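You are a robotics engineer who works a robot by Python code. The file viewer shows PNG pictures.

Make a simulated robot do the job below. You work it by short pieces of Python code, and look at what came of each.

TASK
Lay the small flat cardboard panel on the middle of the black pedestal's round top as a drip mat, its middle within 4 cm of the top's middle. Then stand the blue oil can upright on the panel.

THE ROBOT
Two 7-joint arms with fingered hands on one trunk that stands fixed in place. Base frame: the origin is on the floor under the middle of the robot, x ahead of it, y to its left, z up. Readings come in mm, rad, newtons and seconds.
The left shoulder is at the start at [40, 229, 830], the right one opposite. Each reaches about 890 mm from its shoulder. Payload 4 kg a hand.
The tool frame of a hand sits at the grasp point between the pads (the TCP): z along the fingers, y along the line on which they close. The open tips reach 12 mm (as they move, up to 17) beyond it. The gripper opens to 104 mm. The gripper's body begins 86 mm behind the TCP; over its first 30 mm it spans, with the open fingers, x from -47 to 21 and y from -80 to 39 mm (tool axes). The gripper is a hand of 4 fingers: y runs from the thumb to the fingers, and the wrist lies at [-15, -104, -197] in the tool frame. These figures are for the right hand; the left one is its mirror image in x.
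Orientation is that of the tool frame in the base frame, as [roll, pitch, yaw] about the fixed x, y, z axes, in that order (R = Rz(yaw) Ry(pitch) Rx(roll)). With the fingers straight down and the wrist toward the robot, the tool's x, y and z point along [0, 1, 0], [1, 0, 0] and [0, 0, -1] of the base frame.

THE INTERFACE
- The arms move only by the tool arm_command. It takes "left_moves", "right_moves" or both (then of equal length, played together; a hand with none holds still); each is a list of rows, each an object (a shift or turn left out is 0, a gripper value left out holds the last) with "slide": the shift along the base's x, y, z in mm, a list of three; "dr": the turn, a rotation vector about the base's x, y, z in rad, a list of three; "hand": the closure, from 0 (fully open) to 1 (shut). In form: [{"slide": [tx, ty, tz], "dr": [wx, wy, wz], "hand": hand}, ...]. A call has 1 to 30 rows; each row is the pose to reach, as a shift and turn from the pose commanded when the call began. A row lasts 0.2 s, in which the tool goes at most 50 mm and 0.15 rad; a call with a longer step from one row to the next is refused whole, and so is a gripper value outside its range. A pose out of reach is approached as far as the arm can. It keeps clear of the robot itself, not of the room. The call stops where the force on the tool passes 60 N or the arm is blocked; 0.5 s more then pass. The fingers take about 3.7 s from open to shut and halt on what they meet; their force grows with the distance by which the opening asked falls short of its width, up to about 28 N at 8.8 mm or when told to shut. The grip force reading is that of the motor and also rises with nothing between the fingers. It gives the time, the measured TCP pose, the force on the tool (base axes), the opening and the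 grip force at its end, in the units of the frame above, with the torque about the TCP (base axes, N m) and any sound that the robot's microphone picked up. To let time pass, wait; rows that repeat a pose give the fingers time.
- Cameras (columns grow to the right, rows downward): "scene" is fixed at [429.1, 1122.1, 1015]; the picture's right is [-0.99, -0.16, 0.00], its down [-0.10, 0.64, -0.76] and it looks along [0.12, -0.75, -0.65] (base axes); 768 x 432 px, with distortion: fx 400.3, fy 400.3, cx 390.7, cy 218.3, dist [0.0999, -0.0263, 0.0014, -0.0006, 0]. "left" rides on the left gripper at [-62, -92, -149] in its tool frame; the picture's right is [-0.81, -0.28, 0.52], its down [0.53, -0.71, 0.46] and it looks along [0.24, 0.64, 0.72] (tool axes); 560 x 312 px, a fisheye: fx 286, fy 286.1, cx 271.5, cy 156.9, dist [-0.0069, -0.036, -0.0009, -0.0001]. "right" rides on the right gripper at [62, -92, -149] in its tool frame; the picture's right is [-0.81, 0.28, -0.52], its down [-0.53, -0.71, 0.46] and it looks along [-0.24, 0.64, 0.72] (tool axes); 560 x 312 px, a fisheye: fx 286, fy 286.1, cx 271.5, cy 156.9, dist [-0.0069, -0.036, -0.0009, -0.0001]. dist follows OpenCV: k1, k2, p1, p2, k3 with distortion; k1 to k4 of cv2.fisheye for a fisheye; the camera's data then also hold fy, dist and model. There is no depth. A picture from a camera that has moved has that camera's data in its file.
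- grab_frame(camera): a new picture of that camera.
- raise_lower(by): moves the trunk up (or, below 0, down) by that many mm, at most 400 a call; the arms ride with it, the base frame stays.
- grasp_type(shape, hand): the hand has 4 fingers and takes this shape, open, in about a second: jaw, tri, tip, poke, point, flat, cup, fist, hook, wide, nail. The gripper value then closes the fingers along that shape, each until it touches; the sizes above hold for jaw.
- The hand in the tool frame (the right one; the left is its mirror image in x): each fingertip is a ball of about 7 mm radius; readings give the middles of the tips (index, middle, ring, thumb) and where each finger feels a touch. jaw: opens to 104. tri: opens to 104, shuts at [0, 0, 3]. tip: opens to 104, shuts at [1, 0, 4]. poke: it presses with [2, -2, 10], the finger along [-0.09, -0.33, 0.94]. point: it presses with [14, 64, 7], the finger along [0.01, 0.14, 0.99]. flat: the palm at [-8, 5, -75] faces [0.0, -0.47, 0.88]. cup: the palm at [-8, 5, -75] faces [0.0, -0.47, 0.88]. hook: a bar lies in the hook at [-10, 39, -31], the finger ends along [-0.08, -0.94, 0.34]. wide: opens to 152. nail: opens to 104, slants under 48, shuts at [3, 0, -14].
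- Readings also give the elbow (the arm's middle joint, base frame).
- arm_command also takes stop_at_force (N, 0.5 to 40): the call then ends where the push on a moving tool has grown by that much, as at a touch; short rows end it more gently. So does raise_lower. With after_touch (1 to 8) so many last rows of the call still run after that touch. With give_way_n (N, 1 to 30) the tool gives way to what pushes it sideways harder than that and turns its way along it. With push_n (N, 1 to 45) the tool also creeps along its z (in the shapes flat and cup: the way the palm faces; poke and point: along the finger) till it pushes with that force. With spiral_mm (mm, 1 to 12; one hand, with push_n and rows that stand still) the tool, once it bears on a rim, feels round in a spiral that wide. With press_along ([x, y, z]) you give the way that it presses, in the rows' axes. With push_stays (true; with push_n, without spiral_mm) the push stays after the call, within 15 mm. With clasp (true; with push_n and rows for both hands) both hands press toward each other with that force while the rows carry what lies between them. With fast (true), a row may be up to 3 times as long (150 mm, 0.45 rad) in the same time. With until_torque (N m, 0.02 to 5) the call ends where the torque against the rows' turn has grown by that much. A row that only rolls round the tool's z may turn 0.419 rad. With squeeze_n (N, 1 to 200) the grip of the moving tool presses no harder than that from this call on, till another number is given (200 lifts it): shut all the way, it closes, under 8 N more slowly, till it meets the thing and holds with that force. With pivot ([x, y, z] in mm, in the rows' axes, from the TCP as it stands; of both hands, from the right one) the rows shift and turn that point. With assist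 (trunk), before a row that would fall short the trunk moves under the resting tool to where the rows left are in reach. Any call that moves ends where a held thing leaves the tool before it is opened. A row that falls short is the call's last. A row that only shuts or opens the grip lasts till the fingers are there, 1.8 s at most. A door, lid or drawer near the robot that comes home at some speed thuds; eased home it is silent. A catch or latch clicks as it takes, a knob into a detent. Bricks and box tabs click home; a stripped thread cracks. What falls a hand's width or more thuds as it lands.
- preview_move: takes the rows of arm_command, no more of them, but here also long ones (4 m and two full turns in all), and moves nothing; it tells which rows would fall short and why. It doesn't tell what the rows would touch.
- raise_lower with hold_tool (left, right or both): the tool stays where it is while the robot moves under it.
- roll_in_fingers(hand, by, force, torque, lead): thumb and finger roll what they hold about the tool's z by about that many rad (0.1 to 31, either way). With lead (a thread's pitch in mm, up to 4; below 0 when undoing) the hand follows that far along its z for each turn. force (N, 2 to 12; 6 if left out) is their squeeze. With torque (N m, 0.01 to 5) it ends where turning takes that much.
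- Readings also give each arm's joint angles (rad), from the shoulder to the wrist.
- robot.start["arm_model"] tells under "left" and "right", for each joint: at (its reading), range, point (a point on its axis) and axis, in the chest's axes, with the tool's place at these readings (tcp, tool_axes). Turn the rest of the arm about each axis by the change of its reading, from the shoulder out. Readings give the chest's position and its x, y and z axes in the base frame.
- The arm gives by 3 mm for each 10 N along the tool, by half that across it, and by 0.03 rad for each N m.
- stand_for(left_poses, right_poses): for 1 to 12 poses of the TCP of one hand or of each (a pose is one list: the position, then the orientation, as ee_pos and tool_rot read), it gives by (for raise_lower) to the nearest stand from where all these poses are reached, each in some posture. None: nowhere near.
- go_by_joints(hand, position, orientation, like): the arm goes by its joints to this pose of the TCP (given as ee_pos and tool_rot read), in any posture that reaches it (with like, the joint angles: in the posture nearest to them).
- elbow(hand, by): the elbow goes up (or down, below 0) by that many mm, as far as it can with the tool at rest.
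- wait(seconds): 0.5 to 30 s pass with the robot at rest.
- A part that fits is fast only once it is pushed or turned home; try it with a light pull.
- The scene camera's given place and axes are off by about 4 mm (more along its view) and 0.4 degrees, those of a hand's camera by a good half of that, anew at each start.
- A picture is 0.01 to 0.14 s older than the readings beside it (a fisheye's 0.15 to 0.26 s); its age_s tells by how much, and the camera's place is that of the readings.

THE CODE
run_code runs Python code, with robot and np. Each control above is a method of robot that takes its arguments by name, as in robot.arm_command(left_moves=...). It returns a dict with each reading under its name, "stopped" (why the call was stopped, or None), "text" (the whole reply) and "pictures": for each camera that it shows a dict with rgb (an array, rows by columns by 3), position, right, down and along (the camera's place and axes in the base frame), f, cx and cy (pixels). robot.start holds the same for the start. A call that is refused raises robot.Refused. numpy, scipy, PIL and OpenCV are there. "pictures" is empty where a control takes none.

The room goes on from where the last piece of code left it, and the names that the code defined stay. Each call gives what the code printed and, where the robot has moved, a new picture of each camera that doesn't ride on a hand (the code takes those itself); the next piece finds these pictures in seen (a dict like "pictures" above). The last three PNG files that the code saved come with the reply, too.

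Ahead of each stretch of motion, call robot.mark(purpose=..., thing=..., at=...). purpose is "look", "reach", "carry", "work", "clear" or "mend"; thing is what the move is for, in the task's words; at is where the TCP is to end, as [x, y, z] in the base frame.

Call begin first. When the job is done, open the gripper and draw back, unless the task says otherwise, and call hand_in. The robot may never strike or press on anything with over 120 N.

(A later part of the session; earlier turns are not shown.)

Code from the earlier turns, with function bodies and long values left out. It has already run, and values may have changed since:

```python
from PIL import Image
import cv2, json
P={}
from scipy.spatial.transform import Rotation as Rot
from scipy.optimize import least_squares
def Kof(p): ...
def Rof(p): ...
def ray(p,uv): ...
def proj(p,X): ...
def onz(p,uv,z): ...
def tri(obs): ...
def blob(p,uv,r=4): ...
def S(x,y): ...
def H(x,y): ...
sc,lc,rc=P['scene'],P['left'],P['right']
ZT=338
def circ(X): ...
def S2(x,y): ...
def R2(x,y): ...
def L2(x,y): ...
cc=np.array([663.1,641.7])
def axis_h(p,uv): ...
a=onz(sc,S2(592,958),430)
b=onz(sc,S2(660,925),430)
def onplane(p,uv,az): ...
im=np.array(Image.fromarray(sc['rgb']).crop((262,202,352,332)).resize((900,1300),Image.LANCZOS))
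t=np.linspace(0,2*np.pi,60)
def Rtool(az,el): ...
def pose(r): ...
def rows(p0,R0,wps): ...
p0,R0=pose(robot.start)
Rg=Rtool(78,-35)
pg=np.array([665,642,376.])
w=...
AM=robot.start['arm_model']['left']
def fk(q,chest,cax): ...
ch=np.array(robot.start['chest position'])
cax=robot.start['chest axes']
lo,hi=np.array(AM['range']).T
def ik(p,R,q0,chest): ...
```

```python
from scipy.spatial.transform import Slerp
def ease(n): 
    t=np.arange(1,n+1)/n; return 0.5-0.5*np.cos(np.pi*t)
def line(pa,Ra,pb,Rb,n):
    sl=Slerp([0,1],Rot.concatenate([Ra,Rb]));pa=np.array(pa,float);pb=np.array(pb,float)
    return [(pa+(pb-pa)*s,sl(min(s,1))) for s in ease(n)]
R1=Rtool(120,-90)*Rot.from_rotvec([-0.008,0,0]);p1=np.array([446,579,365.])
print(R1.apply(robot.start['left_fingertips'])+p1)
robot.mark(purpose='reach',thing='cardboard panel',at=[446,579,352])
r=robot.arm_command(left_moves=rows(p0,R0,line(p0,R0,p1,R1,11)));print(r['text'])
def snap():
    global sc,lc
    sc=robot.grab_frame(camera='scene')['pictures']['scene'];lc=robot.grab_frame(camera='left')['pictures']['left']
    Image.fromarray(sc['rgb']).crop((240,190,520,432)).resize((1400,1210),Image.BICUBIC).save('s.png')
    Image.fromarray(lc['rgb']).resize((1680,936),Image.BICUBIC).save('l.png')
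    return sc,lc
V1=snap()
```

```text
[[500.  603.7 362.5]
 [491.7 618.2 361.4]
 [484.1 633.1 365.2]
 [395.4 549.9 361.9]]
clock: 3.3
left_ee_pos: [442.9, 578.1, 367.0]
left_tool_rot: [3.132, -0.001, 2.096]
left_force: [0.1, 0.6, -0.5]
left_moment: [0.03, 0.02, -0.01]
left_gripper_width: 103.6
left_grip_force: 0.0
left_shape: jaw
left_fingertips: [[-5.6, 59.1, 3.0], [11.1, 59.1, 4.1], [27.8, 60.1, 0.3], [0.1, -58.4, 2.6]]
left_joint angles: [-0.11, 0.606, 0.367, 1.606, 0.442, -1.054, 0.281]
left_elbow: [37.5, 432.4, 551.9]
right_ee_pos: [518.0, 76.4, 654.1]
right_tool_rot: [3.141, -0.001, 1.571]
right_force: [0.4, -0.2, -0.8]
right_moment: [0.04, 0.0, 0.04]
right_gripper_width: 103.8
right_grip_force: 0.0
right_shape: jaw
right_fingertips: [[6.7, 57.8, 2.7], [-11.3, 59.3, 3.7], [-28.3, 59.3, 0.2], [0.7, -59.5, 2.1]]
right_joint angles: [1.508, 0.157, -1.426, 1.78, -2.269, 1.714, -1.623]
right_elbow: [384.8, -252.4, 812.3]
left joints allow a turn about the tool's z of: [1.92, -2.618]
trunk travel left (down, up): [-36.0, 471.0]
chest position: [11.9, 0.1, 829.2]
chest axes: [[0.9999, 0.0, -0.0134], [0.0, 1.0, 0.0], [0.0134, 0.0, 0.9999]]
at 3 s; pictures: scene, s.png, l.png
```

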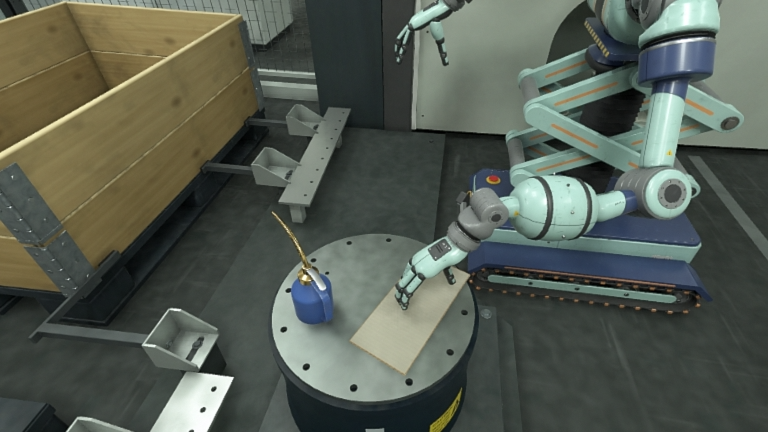

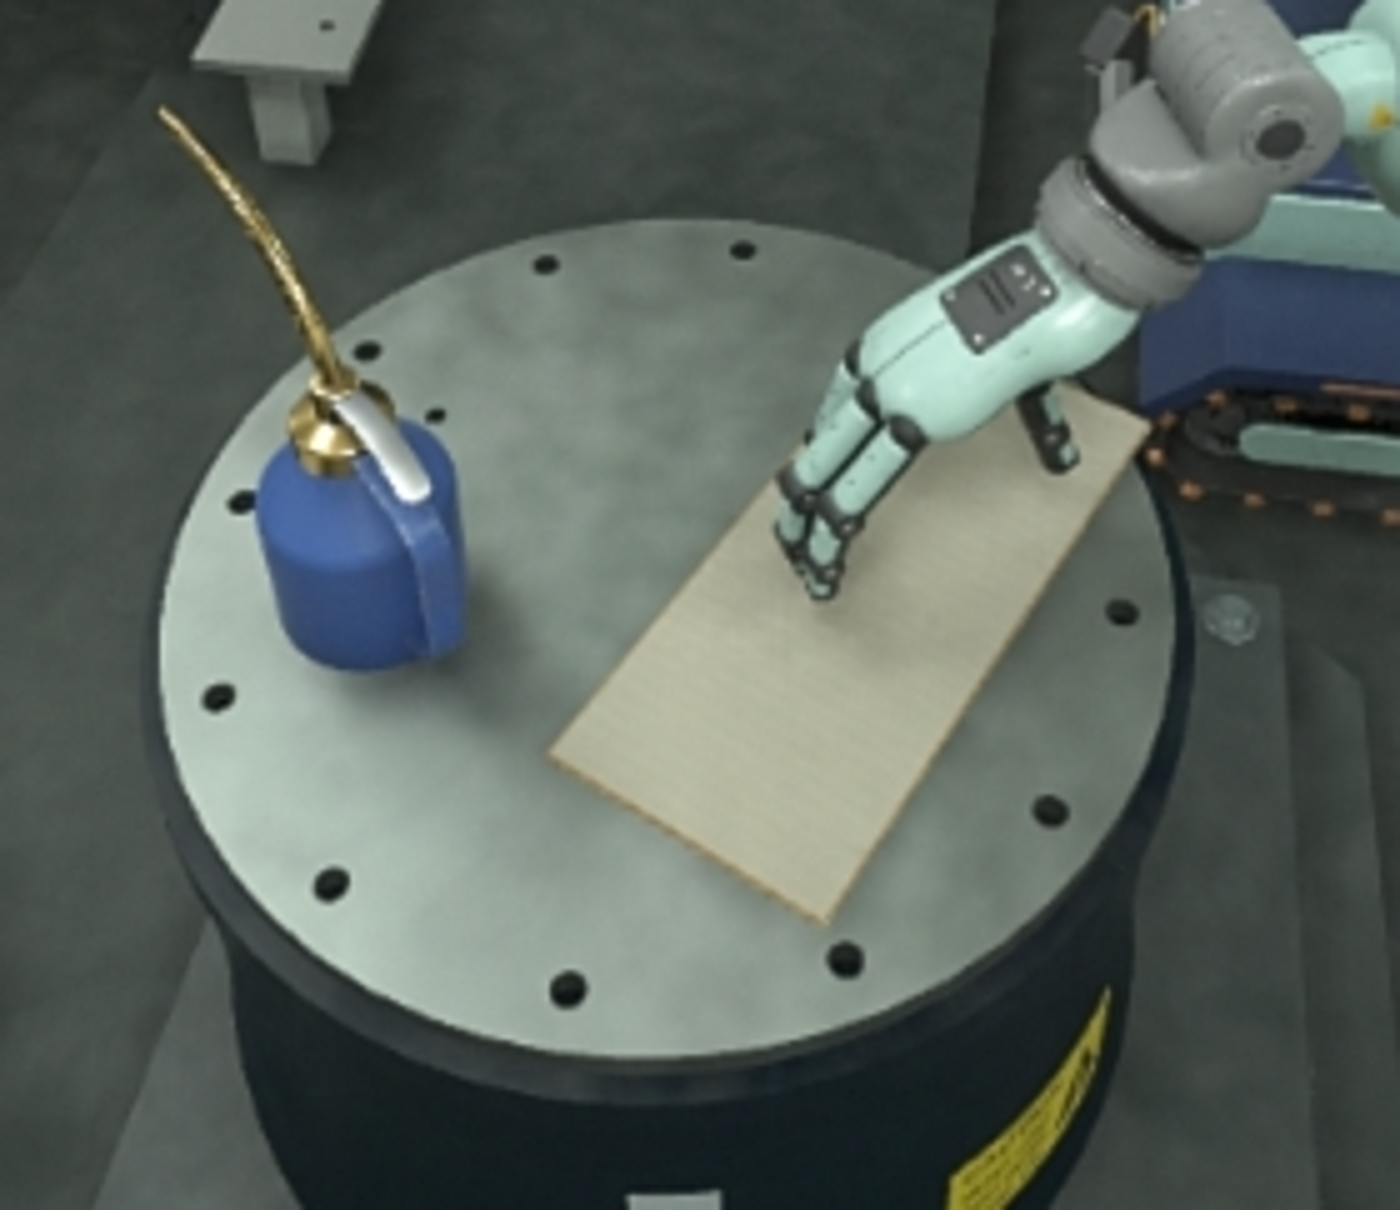

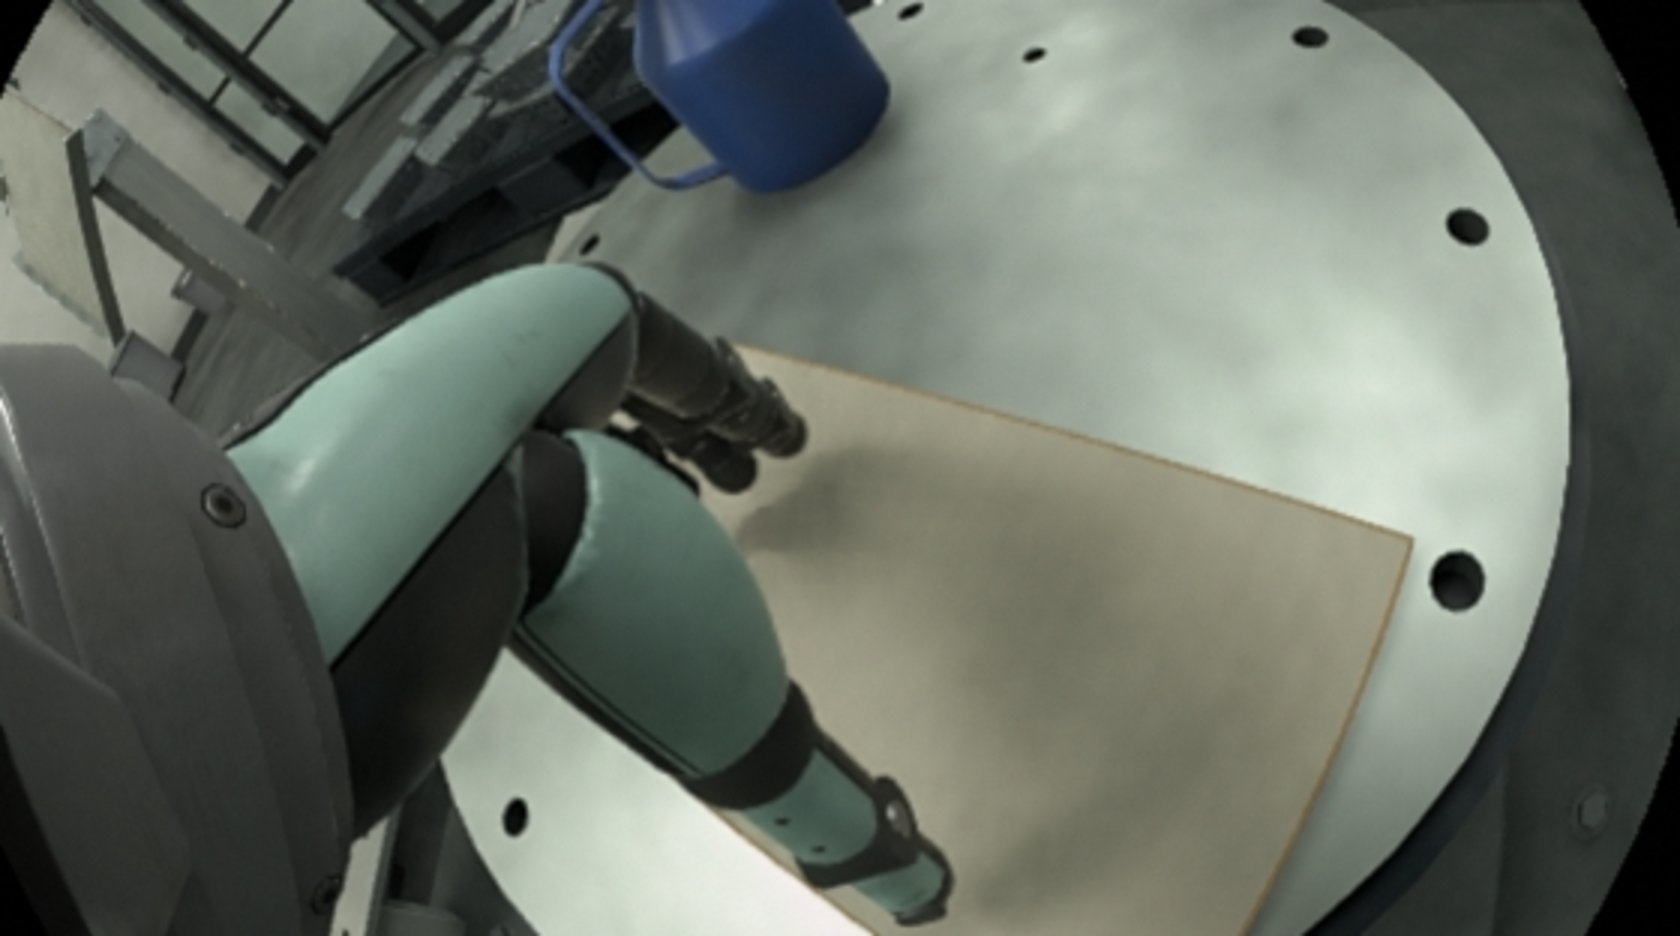

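```python
def L3(x,y): return ((x+.5)/3-.5,(y+.5)/3-.5)
l0=P['left']
for nm,s,l,l1 in [('h1',(927,307),(752,463),(1457,581)),('h2',(742,250),(728,357),(1468,227)),('h3',(545,264),(660,296),(1310,37)),('sm',(435,414),(565,332),(1034,55)),('h5',(242,502),None,(910,11)),('h7',(331,884),None,(590,244)),('h10',(1050,811),None,(515,817))]:
    print(nm,*tri([(sc,S(*s)),(lc,L3(*l1))]),onz(sc,S(*s),ZT),onz(lc,L3(*l1),ZT), tri([(l0,H(*l)),(lc,L3(*l1))]) if l else '')
b=np.array([onz(lc,L3(*q),ZT) for q in [(750,189),(780,192),(815,180),(850,155),(878,125),(890,95)]]);print(b,circ(b))
p,R=pose(r);tips=R.apply(r['left_fingertips'])+p
print((proj(sc,tips)-[240,190]+.5)*5-.5,(proj(lc,tips)+.5)*3-.5)
cc=np.array([665,642.])
for az in [130,135]:
    print([onplane(lc,L3(*q),np.radians(az)) for q in [(595,5),(556,50),(560,88),(655,180),(680,184),(725,170)]])
```

```text
h1 [455.5 443.2 337.7] [0.4, 0.4] [455.8 443.2 338. ] [455.  443.4 338. ] (array([460.1, 441.9, 329.5]), [2.0, 2.0])
h2 [549.2 417.8 337.4] [0.1, 0.1] [549.  418.5 338. ] [548.8 417.9 338. ] (array([555.6, 416.2, 331.4]), [1.0, 1.0])
h3 [642.  443.4 338.5] [0.3, 0.3] [642.  443.3 338. ] [643.2 443.1 338. ] (array([651.7, 442.3, 332.3]), [0.4, 0.4])
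sm [667.3 545.7 339.1] [0.4, 0.4] [667.4 545.2 338. ] [669.7 546.1 338. ] (array([678.8, 547. , 332.1]), [1.3, 1.3])
h5 [734.7 605.6 339.1] [0.9, 0.9] [734.4 605.8 338. ] [738.6 606.4 338. ] 
h7 [641.3 766.7 339.4] [1.1, 1.1] [640.7 766.7 338. ] [644.8 769.3 338. ] 
h10 [386.8 698.2 339.1] [0.2, 0.2] [386.6 697.6 338. ] [387.  699.6 338. ] 
[[640.  670.  338. ]
 [631.1 652.7 338. ]
 [631.3 636.2 338. ]
 [640.  621.9 338. ]
 [653.9 611.5 338. ]
 [672.4 608.5 338. ]] (array([667.9, 645.8,  37.2]), array([-0.3,  0.2,  0.5, -0.5, -0.2,  0.3]))
[[ 793.5  524.5]
 [ 808.9  557.2]
 [ 822.8  583.9]
 [1057.2  456.9]] [[779.6 433.4]
 [731.4 469.8]
 [674.  493.9]
 [913.1 881.5]]
[array([ 34.5, 103. ]), array([ 55.9, 100. ]), array([64.6, 87.7]), array([63.4, 31.8]), array([57.3, 22.9]), array([40.1, 13.9])]
[array([ 34.8, 103.7]), array([ 56. , 101.2]), array([64.6, 89.2]), array([63.4, 34.3]), array([57.4, 25.3]), array([40.3, 15.8])]
at 3 s; pictures: none, as the robot has not moved
```

```python
def show(r): print('\n'.join(l for l in r['text'].split('\n') if not l.startswith(('right','chest axes'))),'| stopped:',r['stopped'])
r=robot.arm_command(left_moves=[dict(slide=[0,0,-z]) for z in [4,8,11,13,14.5,16,17.5,19,20]],stop_at_force=3);show(r)
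```

```text
clock: 5.3
left_ee_pos: [444.5, 578.5, 353.1]
left_tool_rot: [3.13, -0.001, 2.096]
left_force: [0.5, 0.2, 0.0]
left_moment: [0.04, -0.07, -0.01]
left_gripper_width: 103.6
left_grip_force: 0.1
left_shape: jaw
left_fingertips: [[-5.6, 59.1, 3.0], [11.1, 59.1, 4.1], [27.8, 60.1, 0.3], [0.1, -58.4, 2.6]]
left_touch: [-, [7.2, 63.0, 11.7], -, -]
left_joint angles: [-0.103, 0.593, 0.353, 1.567, 0.433, -1.014, 0.272]
left_elbow: [41.1, 430.3, 547.5]
left joints allow a turn about the tool's z of: [1.745, -2.443]
trunk travel left (down, up): [-36.0, 471.0]
chest position: [11.9, 0.1, 829.1]
stopped in row 8 (left hand): the force on the tool changed by as much as was asked; the commanded pose now lies on the row's line, as far along as the tool got | stopped: stopped in row 8 (left hand): the force on the tool changed by as much as was asked; the commanded pose now lies on the row's line, as far along as the tool got
at 5 s; pictures: scene
```

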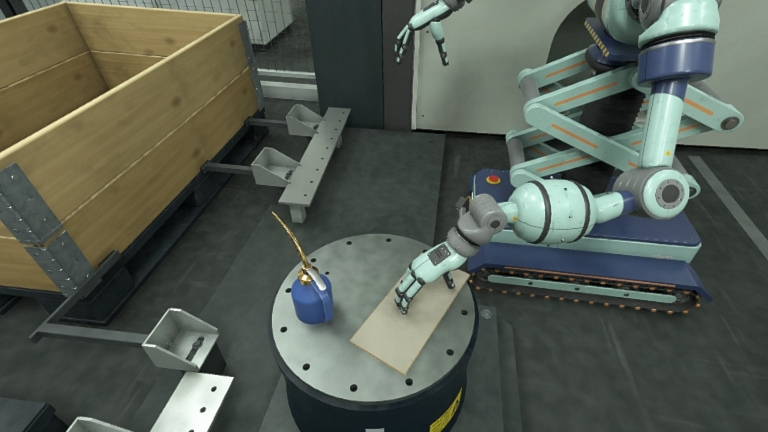

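```python
pa,Ra=pose(r);pc0=np.array([463.4,603.5,pa[2]]);pc1=np.array([543,605,pa[2]])
def dragpose(s):
    Q=Rot.from_rotvec([0,0,np.radians(15)*s]);return pc0+(pc1-pc0)*s+Q.apply(pa-pc0),Q*Ra
w=[dragpose(s) for s in [0,0,0,*ease(12)]]
robot.mark(purpose='carry',thing='cardboard panel',at=[float(v) for v in w[-1][0]])
r=robot.arm_command(left_moves=rows(pa,Ra,w),push_n=6);show(r);print(w[-1][0])
V2=snap()
```

```text
clock: 8.8
left_ee_pos: [530.7, 577.4, 349.1]
left_tool_rot: [3.133, -0.002, 2.35]
left_force: [-1.7, 0.0, 6.8]
left_moment: [-0.2, 0.22, -0.12]
left_gripper_width: 103.8
left_grip_force: 0.1
left_shape: jaw
left_fingertips: [[-5.6, 59.1, 3.0], [11.1, 59.1, 4.1], [27.8, 60.1, 0.3], [1.4, -61.6, 1.1]]
left_touch: [-, [10.2, 61.0, 10.5], -, [1.2, -60.9, 7.1]]
left_joint angles: [0.248, 0.492, 0.234, 1.297, 0.103, -1.077, 0.511]
left_elbow: [141.3, 397.4, 546.9]
left joints allow a turn about the tool's z of: [1.396, -1.396]
trunk travel left (down, up): [-36.0, 471.0]
chest position: [11.5, -0.2, 829.2] | stopped: None
[531.2 576.  353.1]
at 9 s; pictures: scene, s.png, l.png
```

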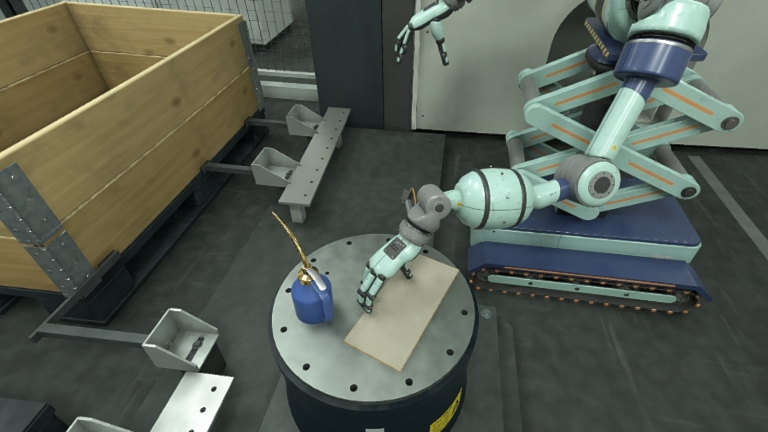

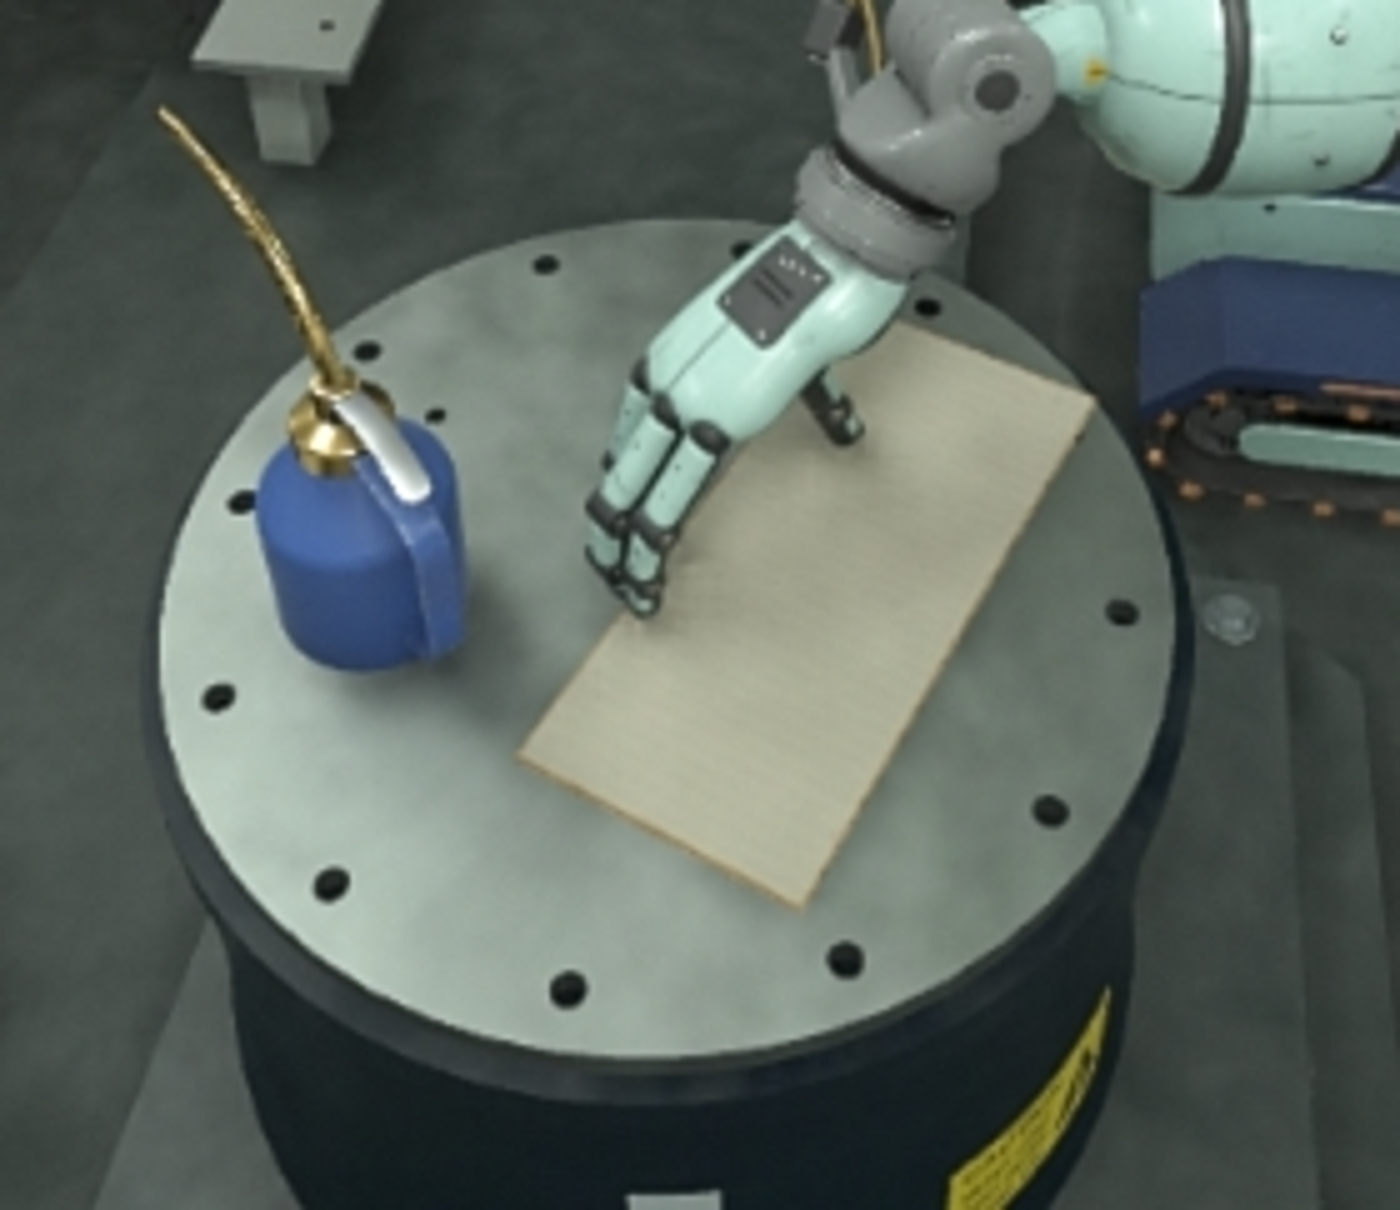

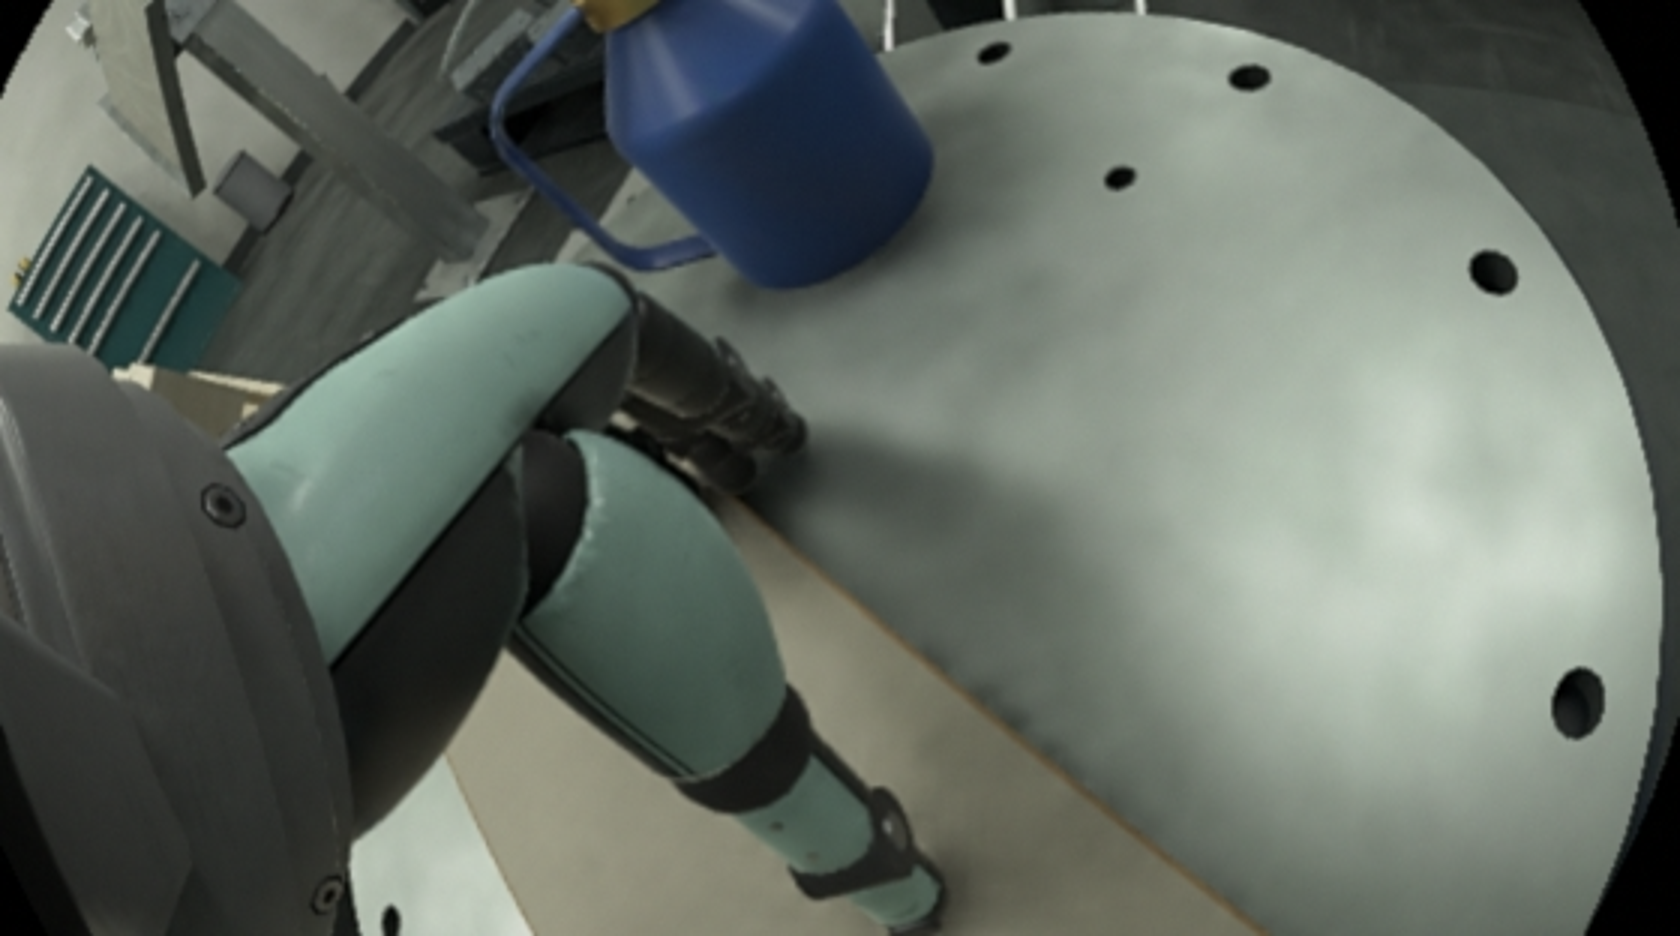

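```python
def panel_fit(sc,guess,ret=False):
    # fit a 276.4 x 123 rectangle to the colour edges in the scene picture
    im=sc['rgb'].astype(np.float32);f=(im[...,0]-im[...,1])/(im.sum(2)+30)*3
    from scipy.ndimage import map_coordinates
    def corners(g):
        l=np.array([np.cos(g[2]),np.sin(g[2])]);n=np.array([l[1],-l[0]])
        return np.array([[*(g[:2]+a*138.2*l+b*61.5*n),342] for a,b in [(-1,1),(-1,-1),(1,-1),(1,1)]])
    return corners(np.array(guess))
def from3(c2,c3,c4,z=341):
    Q=np.array([onz(sc,S(*h),z) for h in (c2,c3,c4)]);d=Q[1]-Q[0]
    return (Q[0]+Q[2])/2,np.degrees(np.arctan2(d[1],d[0])),np.linalg.norm(d)
pc,pang,L=from3((1094,398),(802,906),(517,753));print(pc,pang,L)
p,R=pose(r);tips=R.apply(r['left_fingertips'])+p;print(tips)
l=np.array([np.cos(np.radians(pang)),np.sin(np.radians(pang))]);n=np.array([l[1],-l[0]])
print((tips[:,:2]-pc[:2])@np.stack([l,n],1))
b=np.array([onz(lc,L3(*q),338.5) for q in [(755,284),(790,289),(830,278),(880,248),(915,208),(934,165)]]);print(circ(b))
print(onz(lc,L3(1120,178),338.5),onz(lc,L3(994,52),338.5))
```

```text
[481.9 599.5 341. ] 69.73297292233987 276.5093398286754
[[576.7 615.  346.6]
 [565.  626.9 345.5]
 [553.9 639.4 349.4]
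 [485.9 535.1 347.5]]
[[ 47.4  83.6]
 [ 54.5  68.5]
 [ 62.4  53.8]
 [-59.   26.1]]
(array([669. , 647.3,  38.5]), array([-0.1,  0.1,  0. ,  0.3, -0.5,  0.2]))
[669.3 546.7 338.5] [737.  605.7 338.5]
at 9 s; pictures: none, as the robot has not moved
```

```python
pa,Ra=pose(r);th_t=np.array([1.2,-60.9,7.1]);th0=pa+Ra.apply(th_t)
def thpose(d,yaw,tilt):
    R=Rot.from_rotvec([0,0,np.radians(yaw)])*Ra*Rot.from_rotvec([-np.radians(tilt),0,0]);return th0+np.array(d)-R.apply(th_t),R
w=[thpose(np.array([22,2,0])*s,10*s,2.2*min(1,(i+1)/2)) for i,s in enumerate(ease(7))]
print(w[-1][1].apply(r['left_fingertips'])+w[-1][0])
robot.mark(purpose='carry',thing='cardboard panel',at=[float(v) for v in w[-1][0]])
r=robot.arm_command(left_moves=rows(pa,Ra,w),push_n=5);show(r)
V3=snap()
```

```text
[[583.4 631.2 351.2]
 [569.8 640.9 350.1]
 [556.6 651.2 354. ]
 [507.8 536.8 347.4]]
clock: 10.7
left_ee_pos: [545.9, 585.0, 350.7]
left_tool_rot: [3.102, 0.003, 2.522]
left_force: [-0.5, -0.3, 6.1]
left_moment: [-0.24, 0.18, -0.04]
left_gripper_width: 96.1
left_grip_force: 0.1
left_shape: jaw
left_fingertips: [[-5.6, 59.1, 3.0], [11.1, 59.1, 4.1], [27.8, 60.1, 0.3], [-1.3, -58.2, 1.6]]
left_touch: [-, -, -, [-1.4, -61.8, 8.1]]
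left_joint angles: [0.328, 0.445, 0.239, 1.227, -0.077, -1.098, 0.679]
left_elbow: [165.3, 383.8, 547.9]
left joints allow a turn about the tool's z of: [1.571, -1.047]
trunk travel left (down, up): [-36.0, 471.0]
chest position: [11.6, -0.2, 829.2] | stopped: None
at 12 s; pictures: scene, s.png, l.png
```

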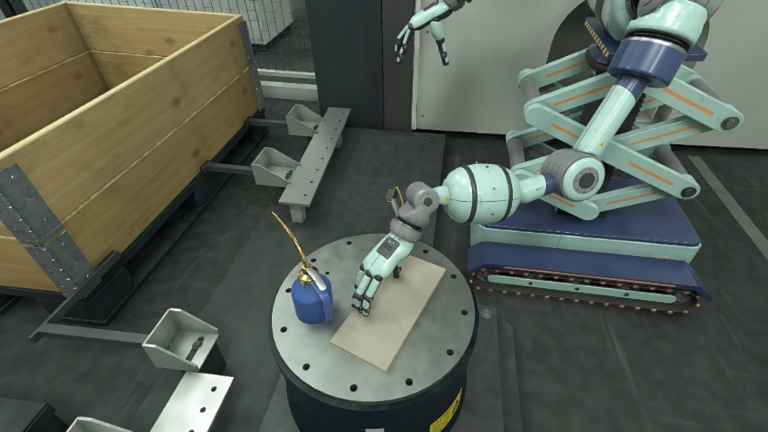

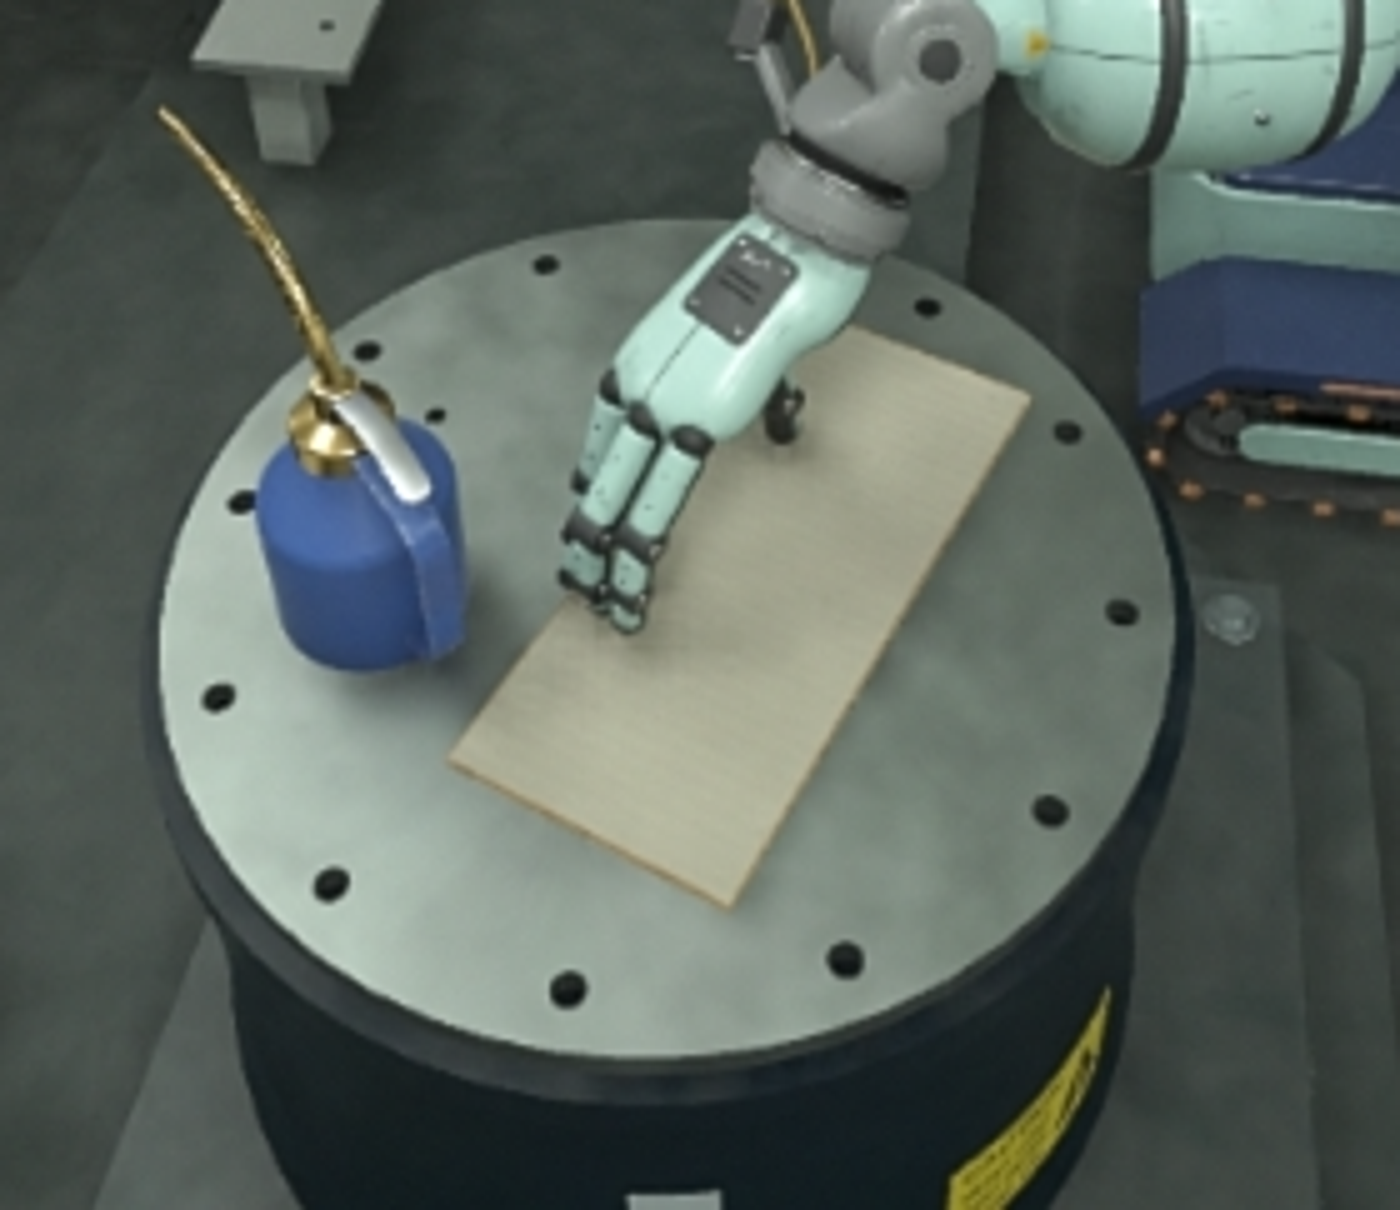

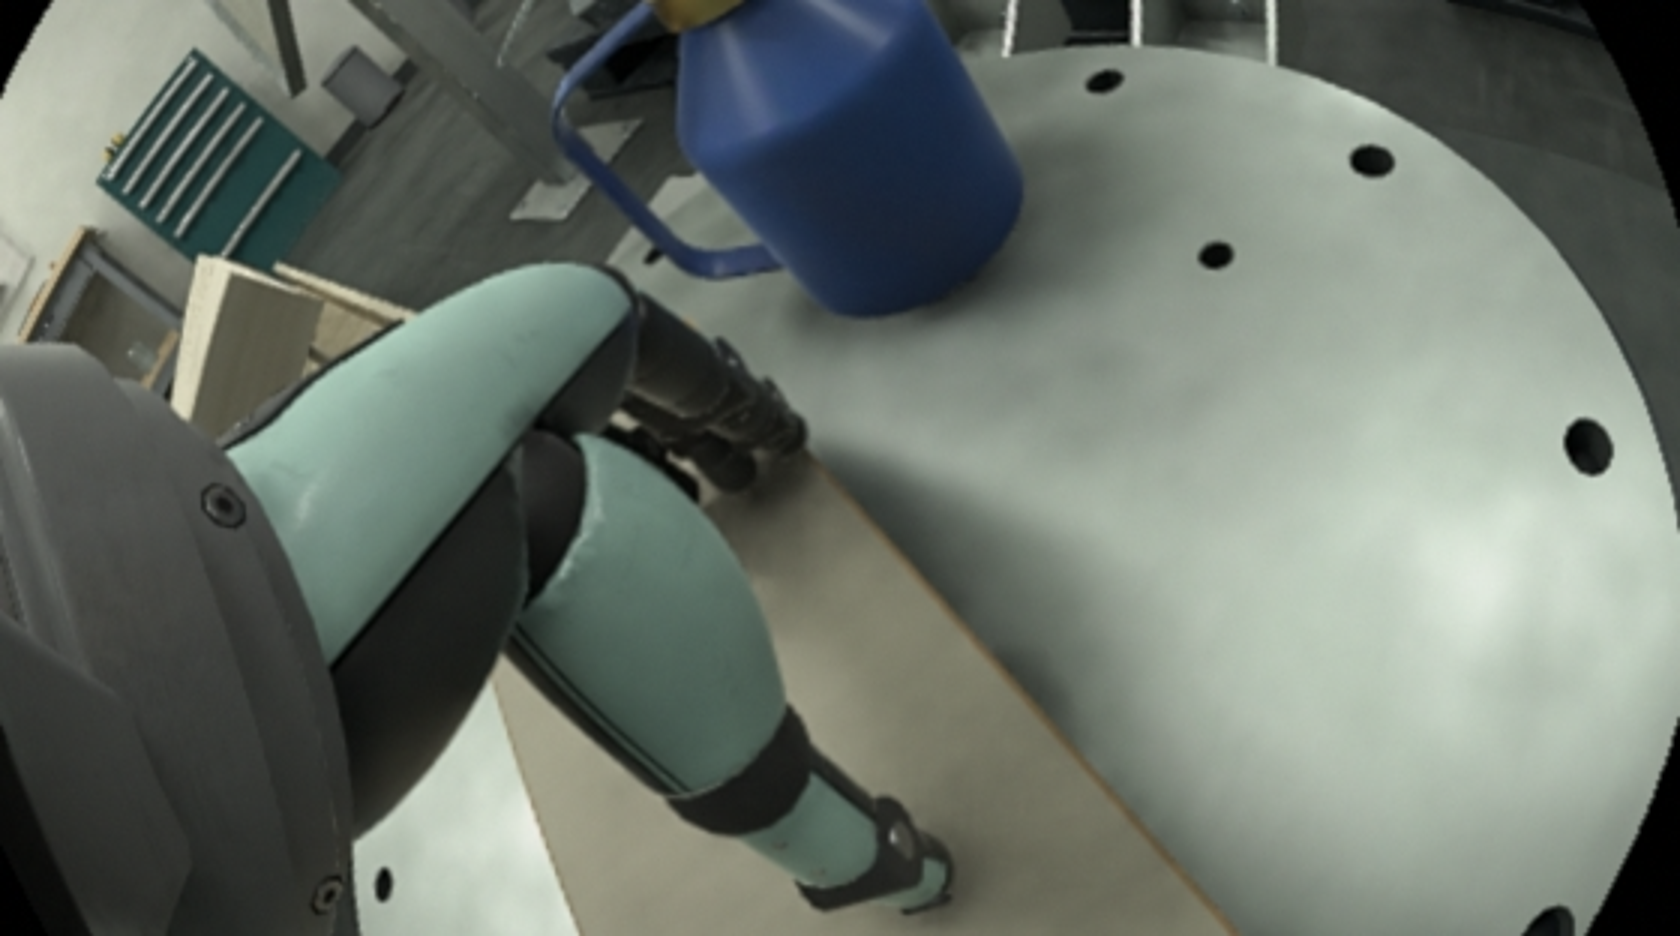

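```python
pc,pang,L=from3((1031,396),(731,906),(447,762));print(pc,pang,L)
p,R=pose(r);tips=R.apply(r['left_fingertips'])+p;print(tips)
l=np.array([np.cos(np.radians(pang)),np.sin(np.radians(pang))]);n=np.array([l[1],-l[0]])
print((tips[:,:2]-pc[:2])@np.stack([l,n],1))
print('gap to can',(np.array([664,642.3])-pc[:2])@n-61.5-38,'to middle (l,n)',(np.array([548.1,604.8])-pc[:2])@np.stack([l,n],1))
show(robot.grab_frame(camera='scene'))
```

```text
[508.4 605.  341. ] 70.36613581973066 276.0141361286841
[[584.8 629.9 350.1]
 [571.3 639.7 348.9]
 [558.1 650.  352.7]
 [513.2 536.9 346.8]]
[[ 49.1  63.6]
 [ 53.7  47.6]
 [ 59.1  31.7]
 [-62.5  27.4]]
gap to can 34.54708920737005 to middle (l,n) [13.1 37.5]
taken | stopped: None
at 14 s; pictures: none, as the robot has not moved
```

```python
pa,Ra=pose(r);th_t=np.array([-1.4,-60,8.]);th0=pa+Ra.apply(th_t)
d=np.array([*(28*n+13*l),0])
w=[thpose(d*s,11*s,0.5*s) for s in ease(8)]
robot.mark(purpose='carry',thing='cardboard panel',at=[float(v) for v in w[-1][0]])
r=robot.arm_command(left_moves=rows(pa,Ra,w),push_n=4);show(r)
V4=snap()
```

```text
clock: 16.5
left_ee_pos: [564.6, 593.7, 351.6]
left_tool_rot: [3.093, -0.003, 2.719]
left_force: [-2.5, 0.8, 2.7]
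left_moment: [-0.21, 0.11, -0.05]
left_gripper_width: 95.4
left_grip_force: 0.1
left_shape: jaw
left_fingertips: [[-5.6, 59.1, 3.0], [11.1, 59.1, 4.1], [27.8, 60.1, 0.3], [-1.6, -57.8, 0.9]]
left_touch: [-, -, -, [-3.3, -63.0, 7.9]]
left_joint angles: [0.463, 0.405, 0.229, 1.072, -0.264, -1.131, 0.871]
left_elbow: [209.3, 370.6, 562.0]
left joints allow a turn about the tool's z of: [1.571, -0.698]
trunk travel left (down, up): [-36.0, 471.0]
chest position: [11.8, -0.1, 829.2] | stopped: None
at 18 s; pictures: scene, s.png, l.png
```

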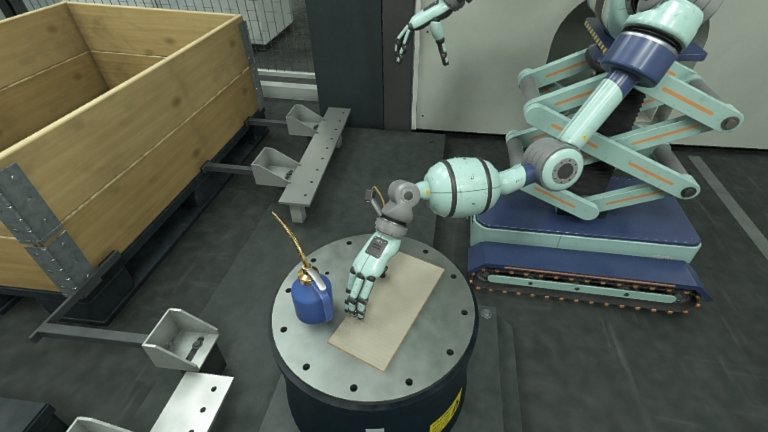

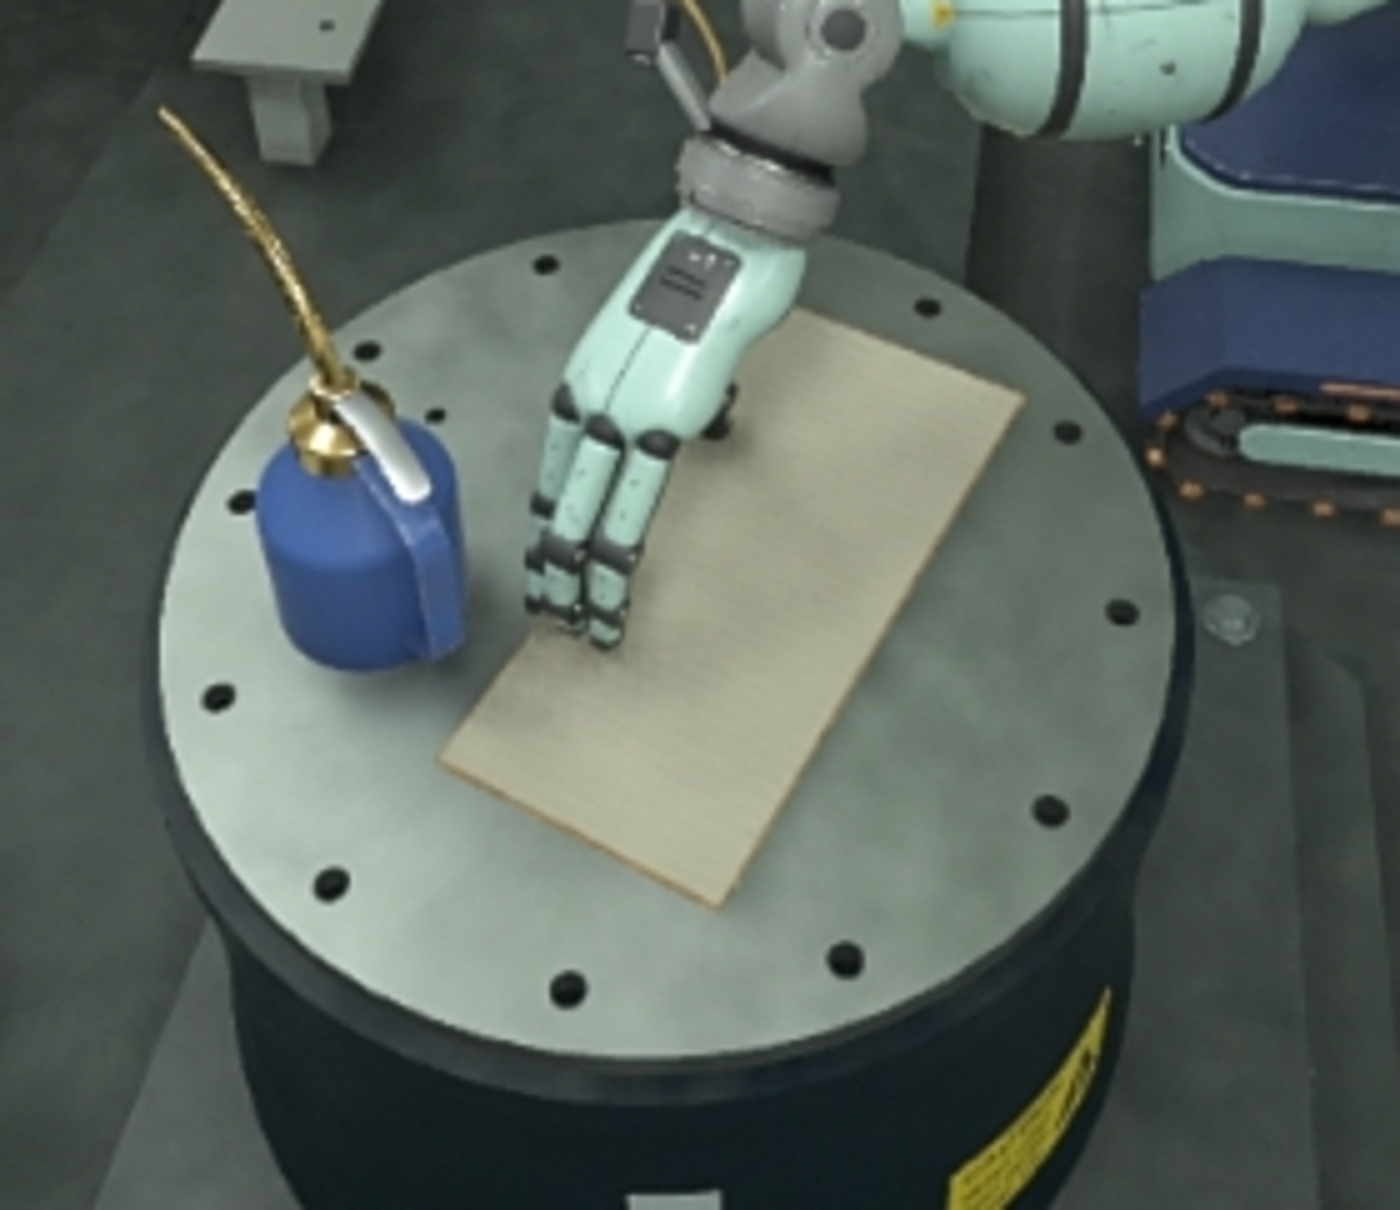

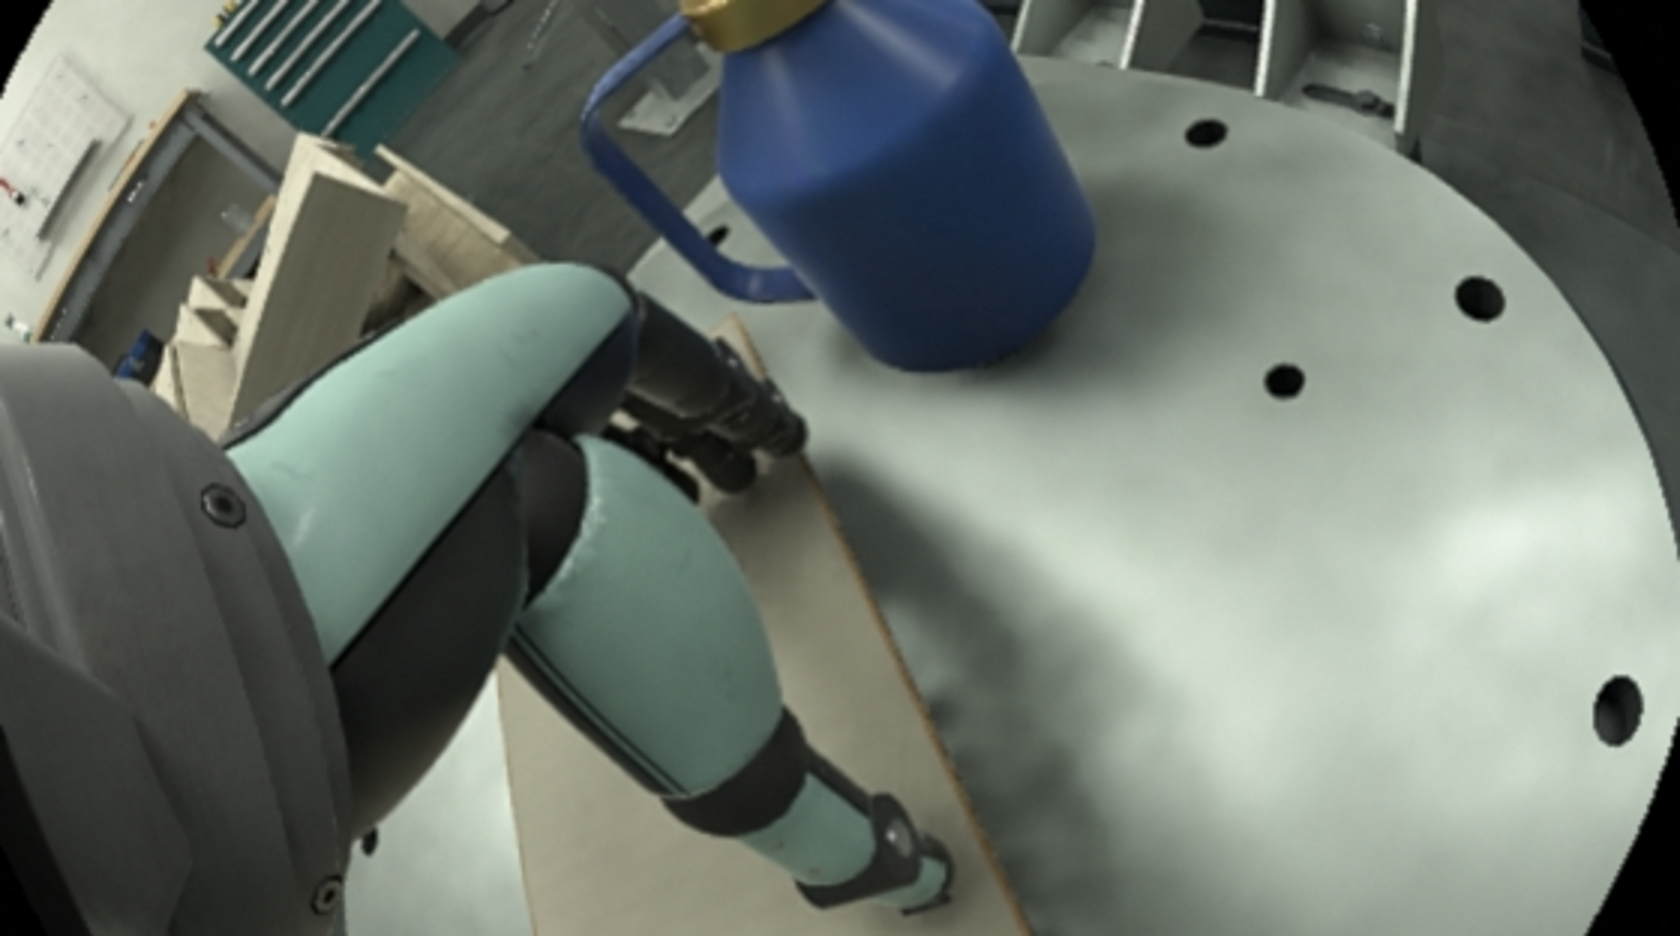

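```python
pc,pang,L=from3((1024,396),(719,906),(437,759));print(pc,pang,L)
pa,Ra=pose(r);Rb=Rtool(157,-90);pb=np.array([524,594,358.])
w=line(pa,Ra,pb,Rb,5)
w=[(np.array([*q[:2],z]),R) for (q,R),z in zip(w,[357,361,362,360,358])]
robot.mark(purpose='mend',thing='cardboard panel',at=[524,594,337])
r=robot.arm_command(left_moves=rows(pa,Ra,w));show(r)
r=robot.grasp_type(shape='wide',hand='left');show(r)
V5=snap()
```

```text
[512.  604.9 341. ] 70.16137227519215 276.5338591390275
clock: 19.6
left_ee_pos: [524.9, 594.2, 355.7]
left_tool_rot: [3.135, 0.008, 2.741]
left_force: [0.2, 0.3, -0.1]
left_moment: [0.03, -0.02, -0.01]
left_gripper_width: 97.8
left_grip_force: 0.0
left_shape: jaw
left_fingertips: [[-5.6, 59.1, 3.0], [11.1, 59.1, 4.1], [27.8, 60.1, 0.3], [0.1, -59.8, 1.2]]
left_joint angles: [0.34, 0.408, 0.298, 1.253, -0.195, -1.23, 0.831]
left_elbow: [170.4, 370.1, 545.2]
left joints allow a turn about the tool's z of: [1.745, -1.047]
trunk travel left (down, up): [-36.0, 471.0]
chest position: [12.0, 0.2, 829.2] | stopped: None
clock: 20.9
left_ee_pos: [525.3, 594.3, 356.1]
left_tool_rot: [3.135, 0.005, 2.743]
left_force: [0.9, -0.6, 0.0]
left_moment: [0.01, -0.03, 0.02]
left_gripper_width: 127.1
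left_grip_force: 0.0
left_shape: wide
left_fingertips: [[-5.9, 80.8, -14.1], [10.7, 81.6, -12.2], [28.0, 81.4, -15.5], [-1.5, -82.6, -13.8]]
left_joint angles: [0.342, 0.408, 0.298, 1.251, -0.195, -1.23, 0.831]
left_elbow: [170.4, 370.1, 545.2]
trunk travel left (down, up): [-36.0, 471.0]
chest position: [12.1, 0.1, 829.2] | stopped: None
at 21 s; pictures: scene, s.png, l.png
```

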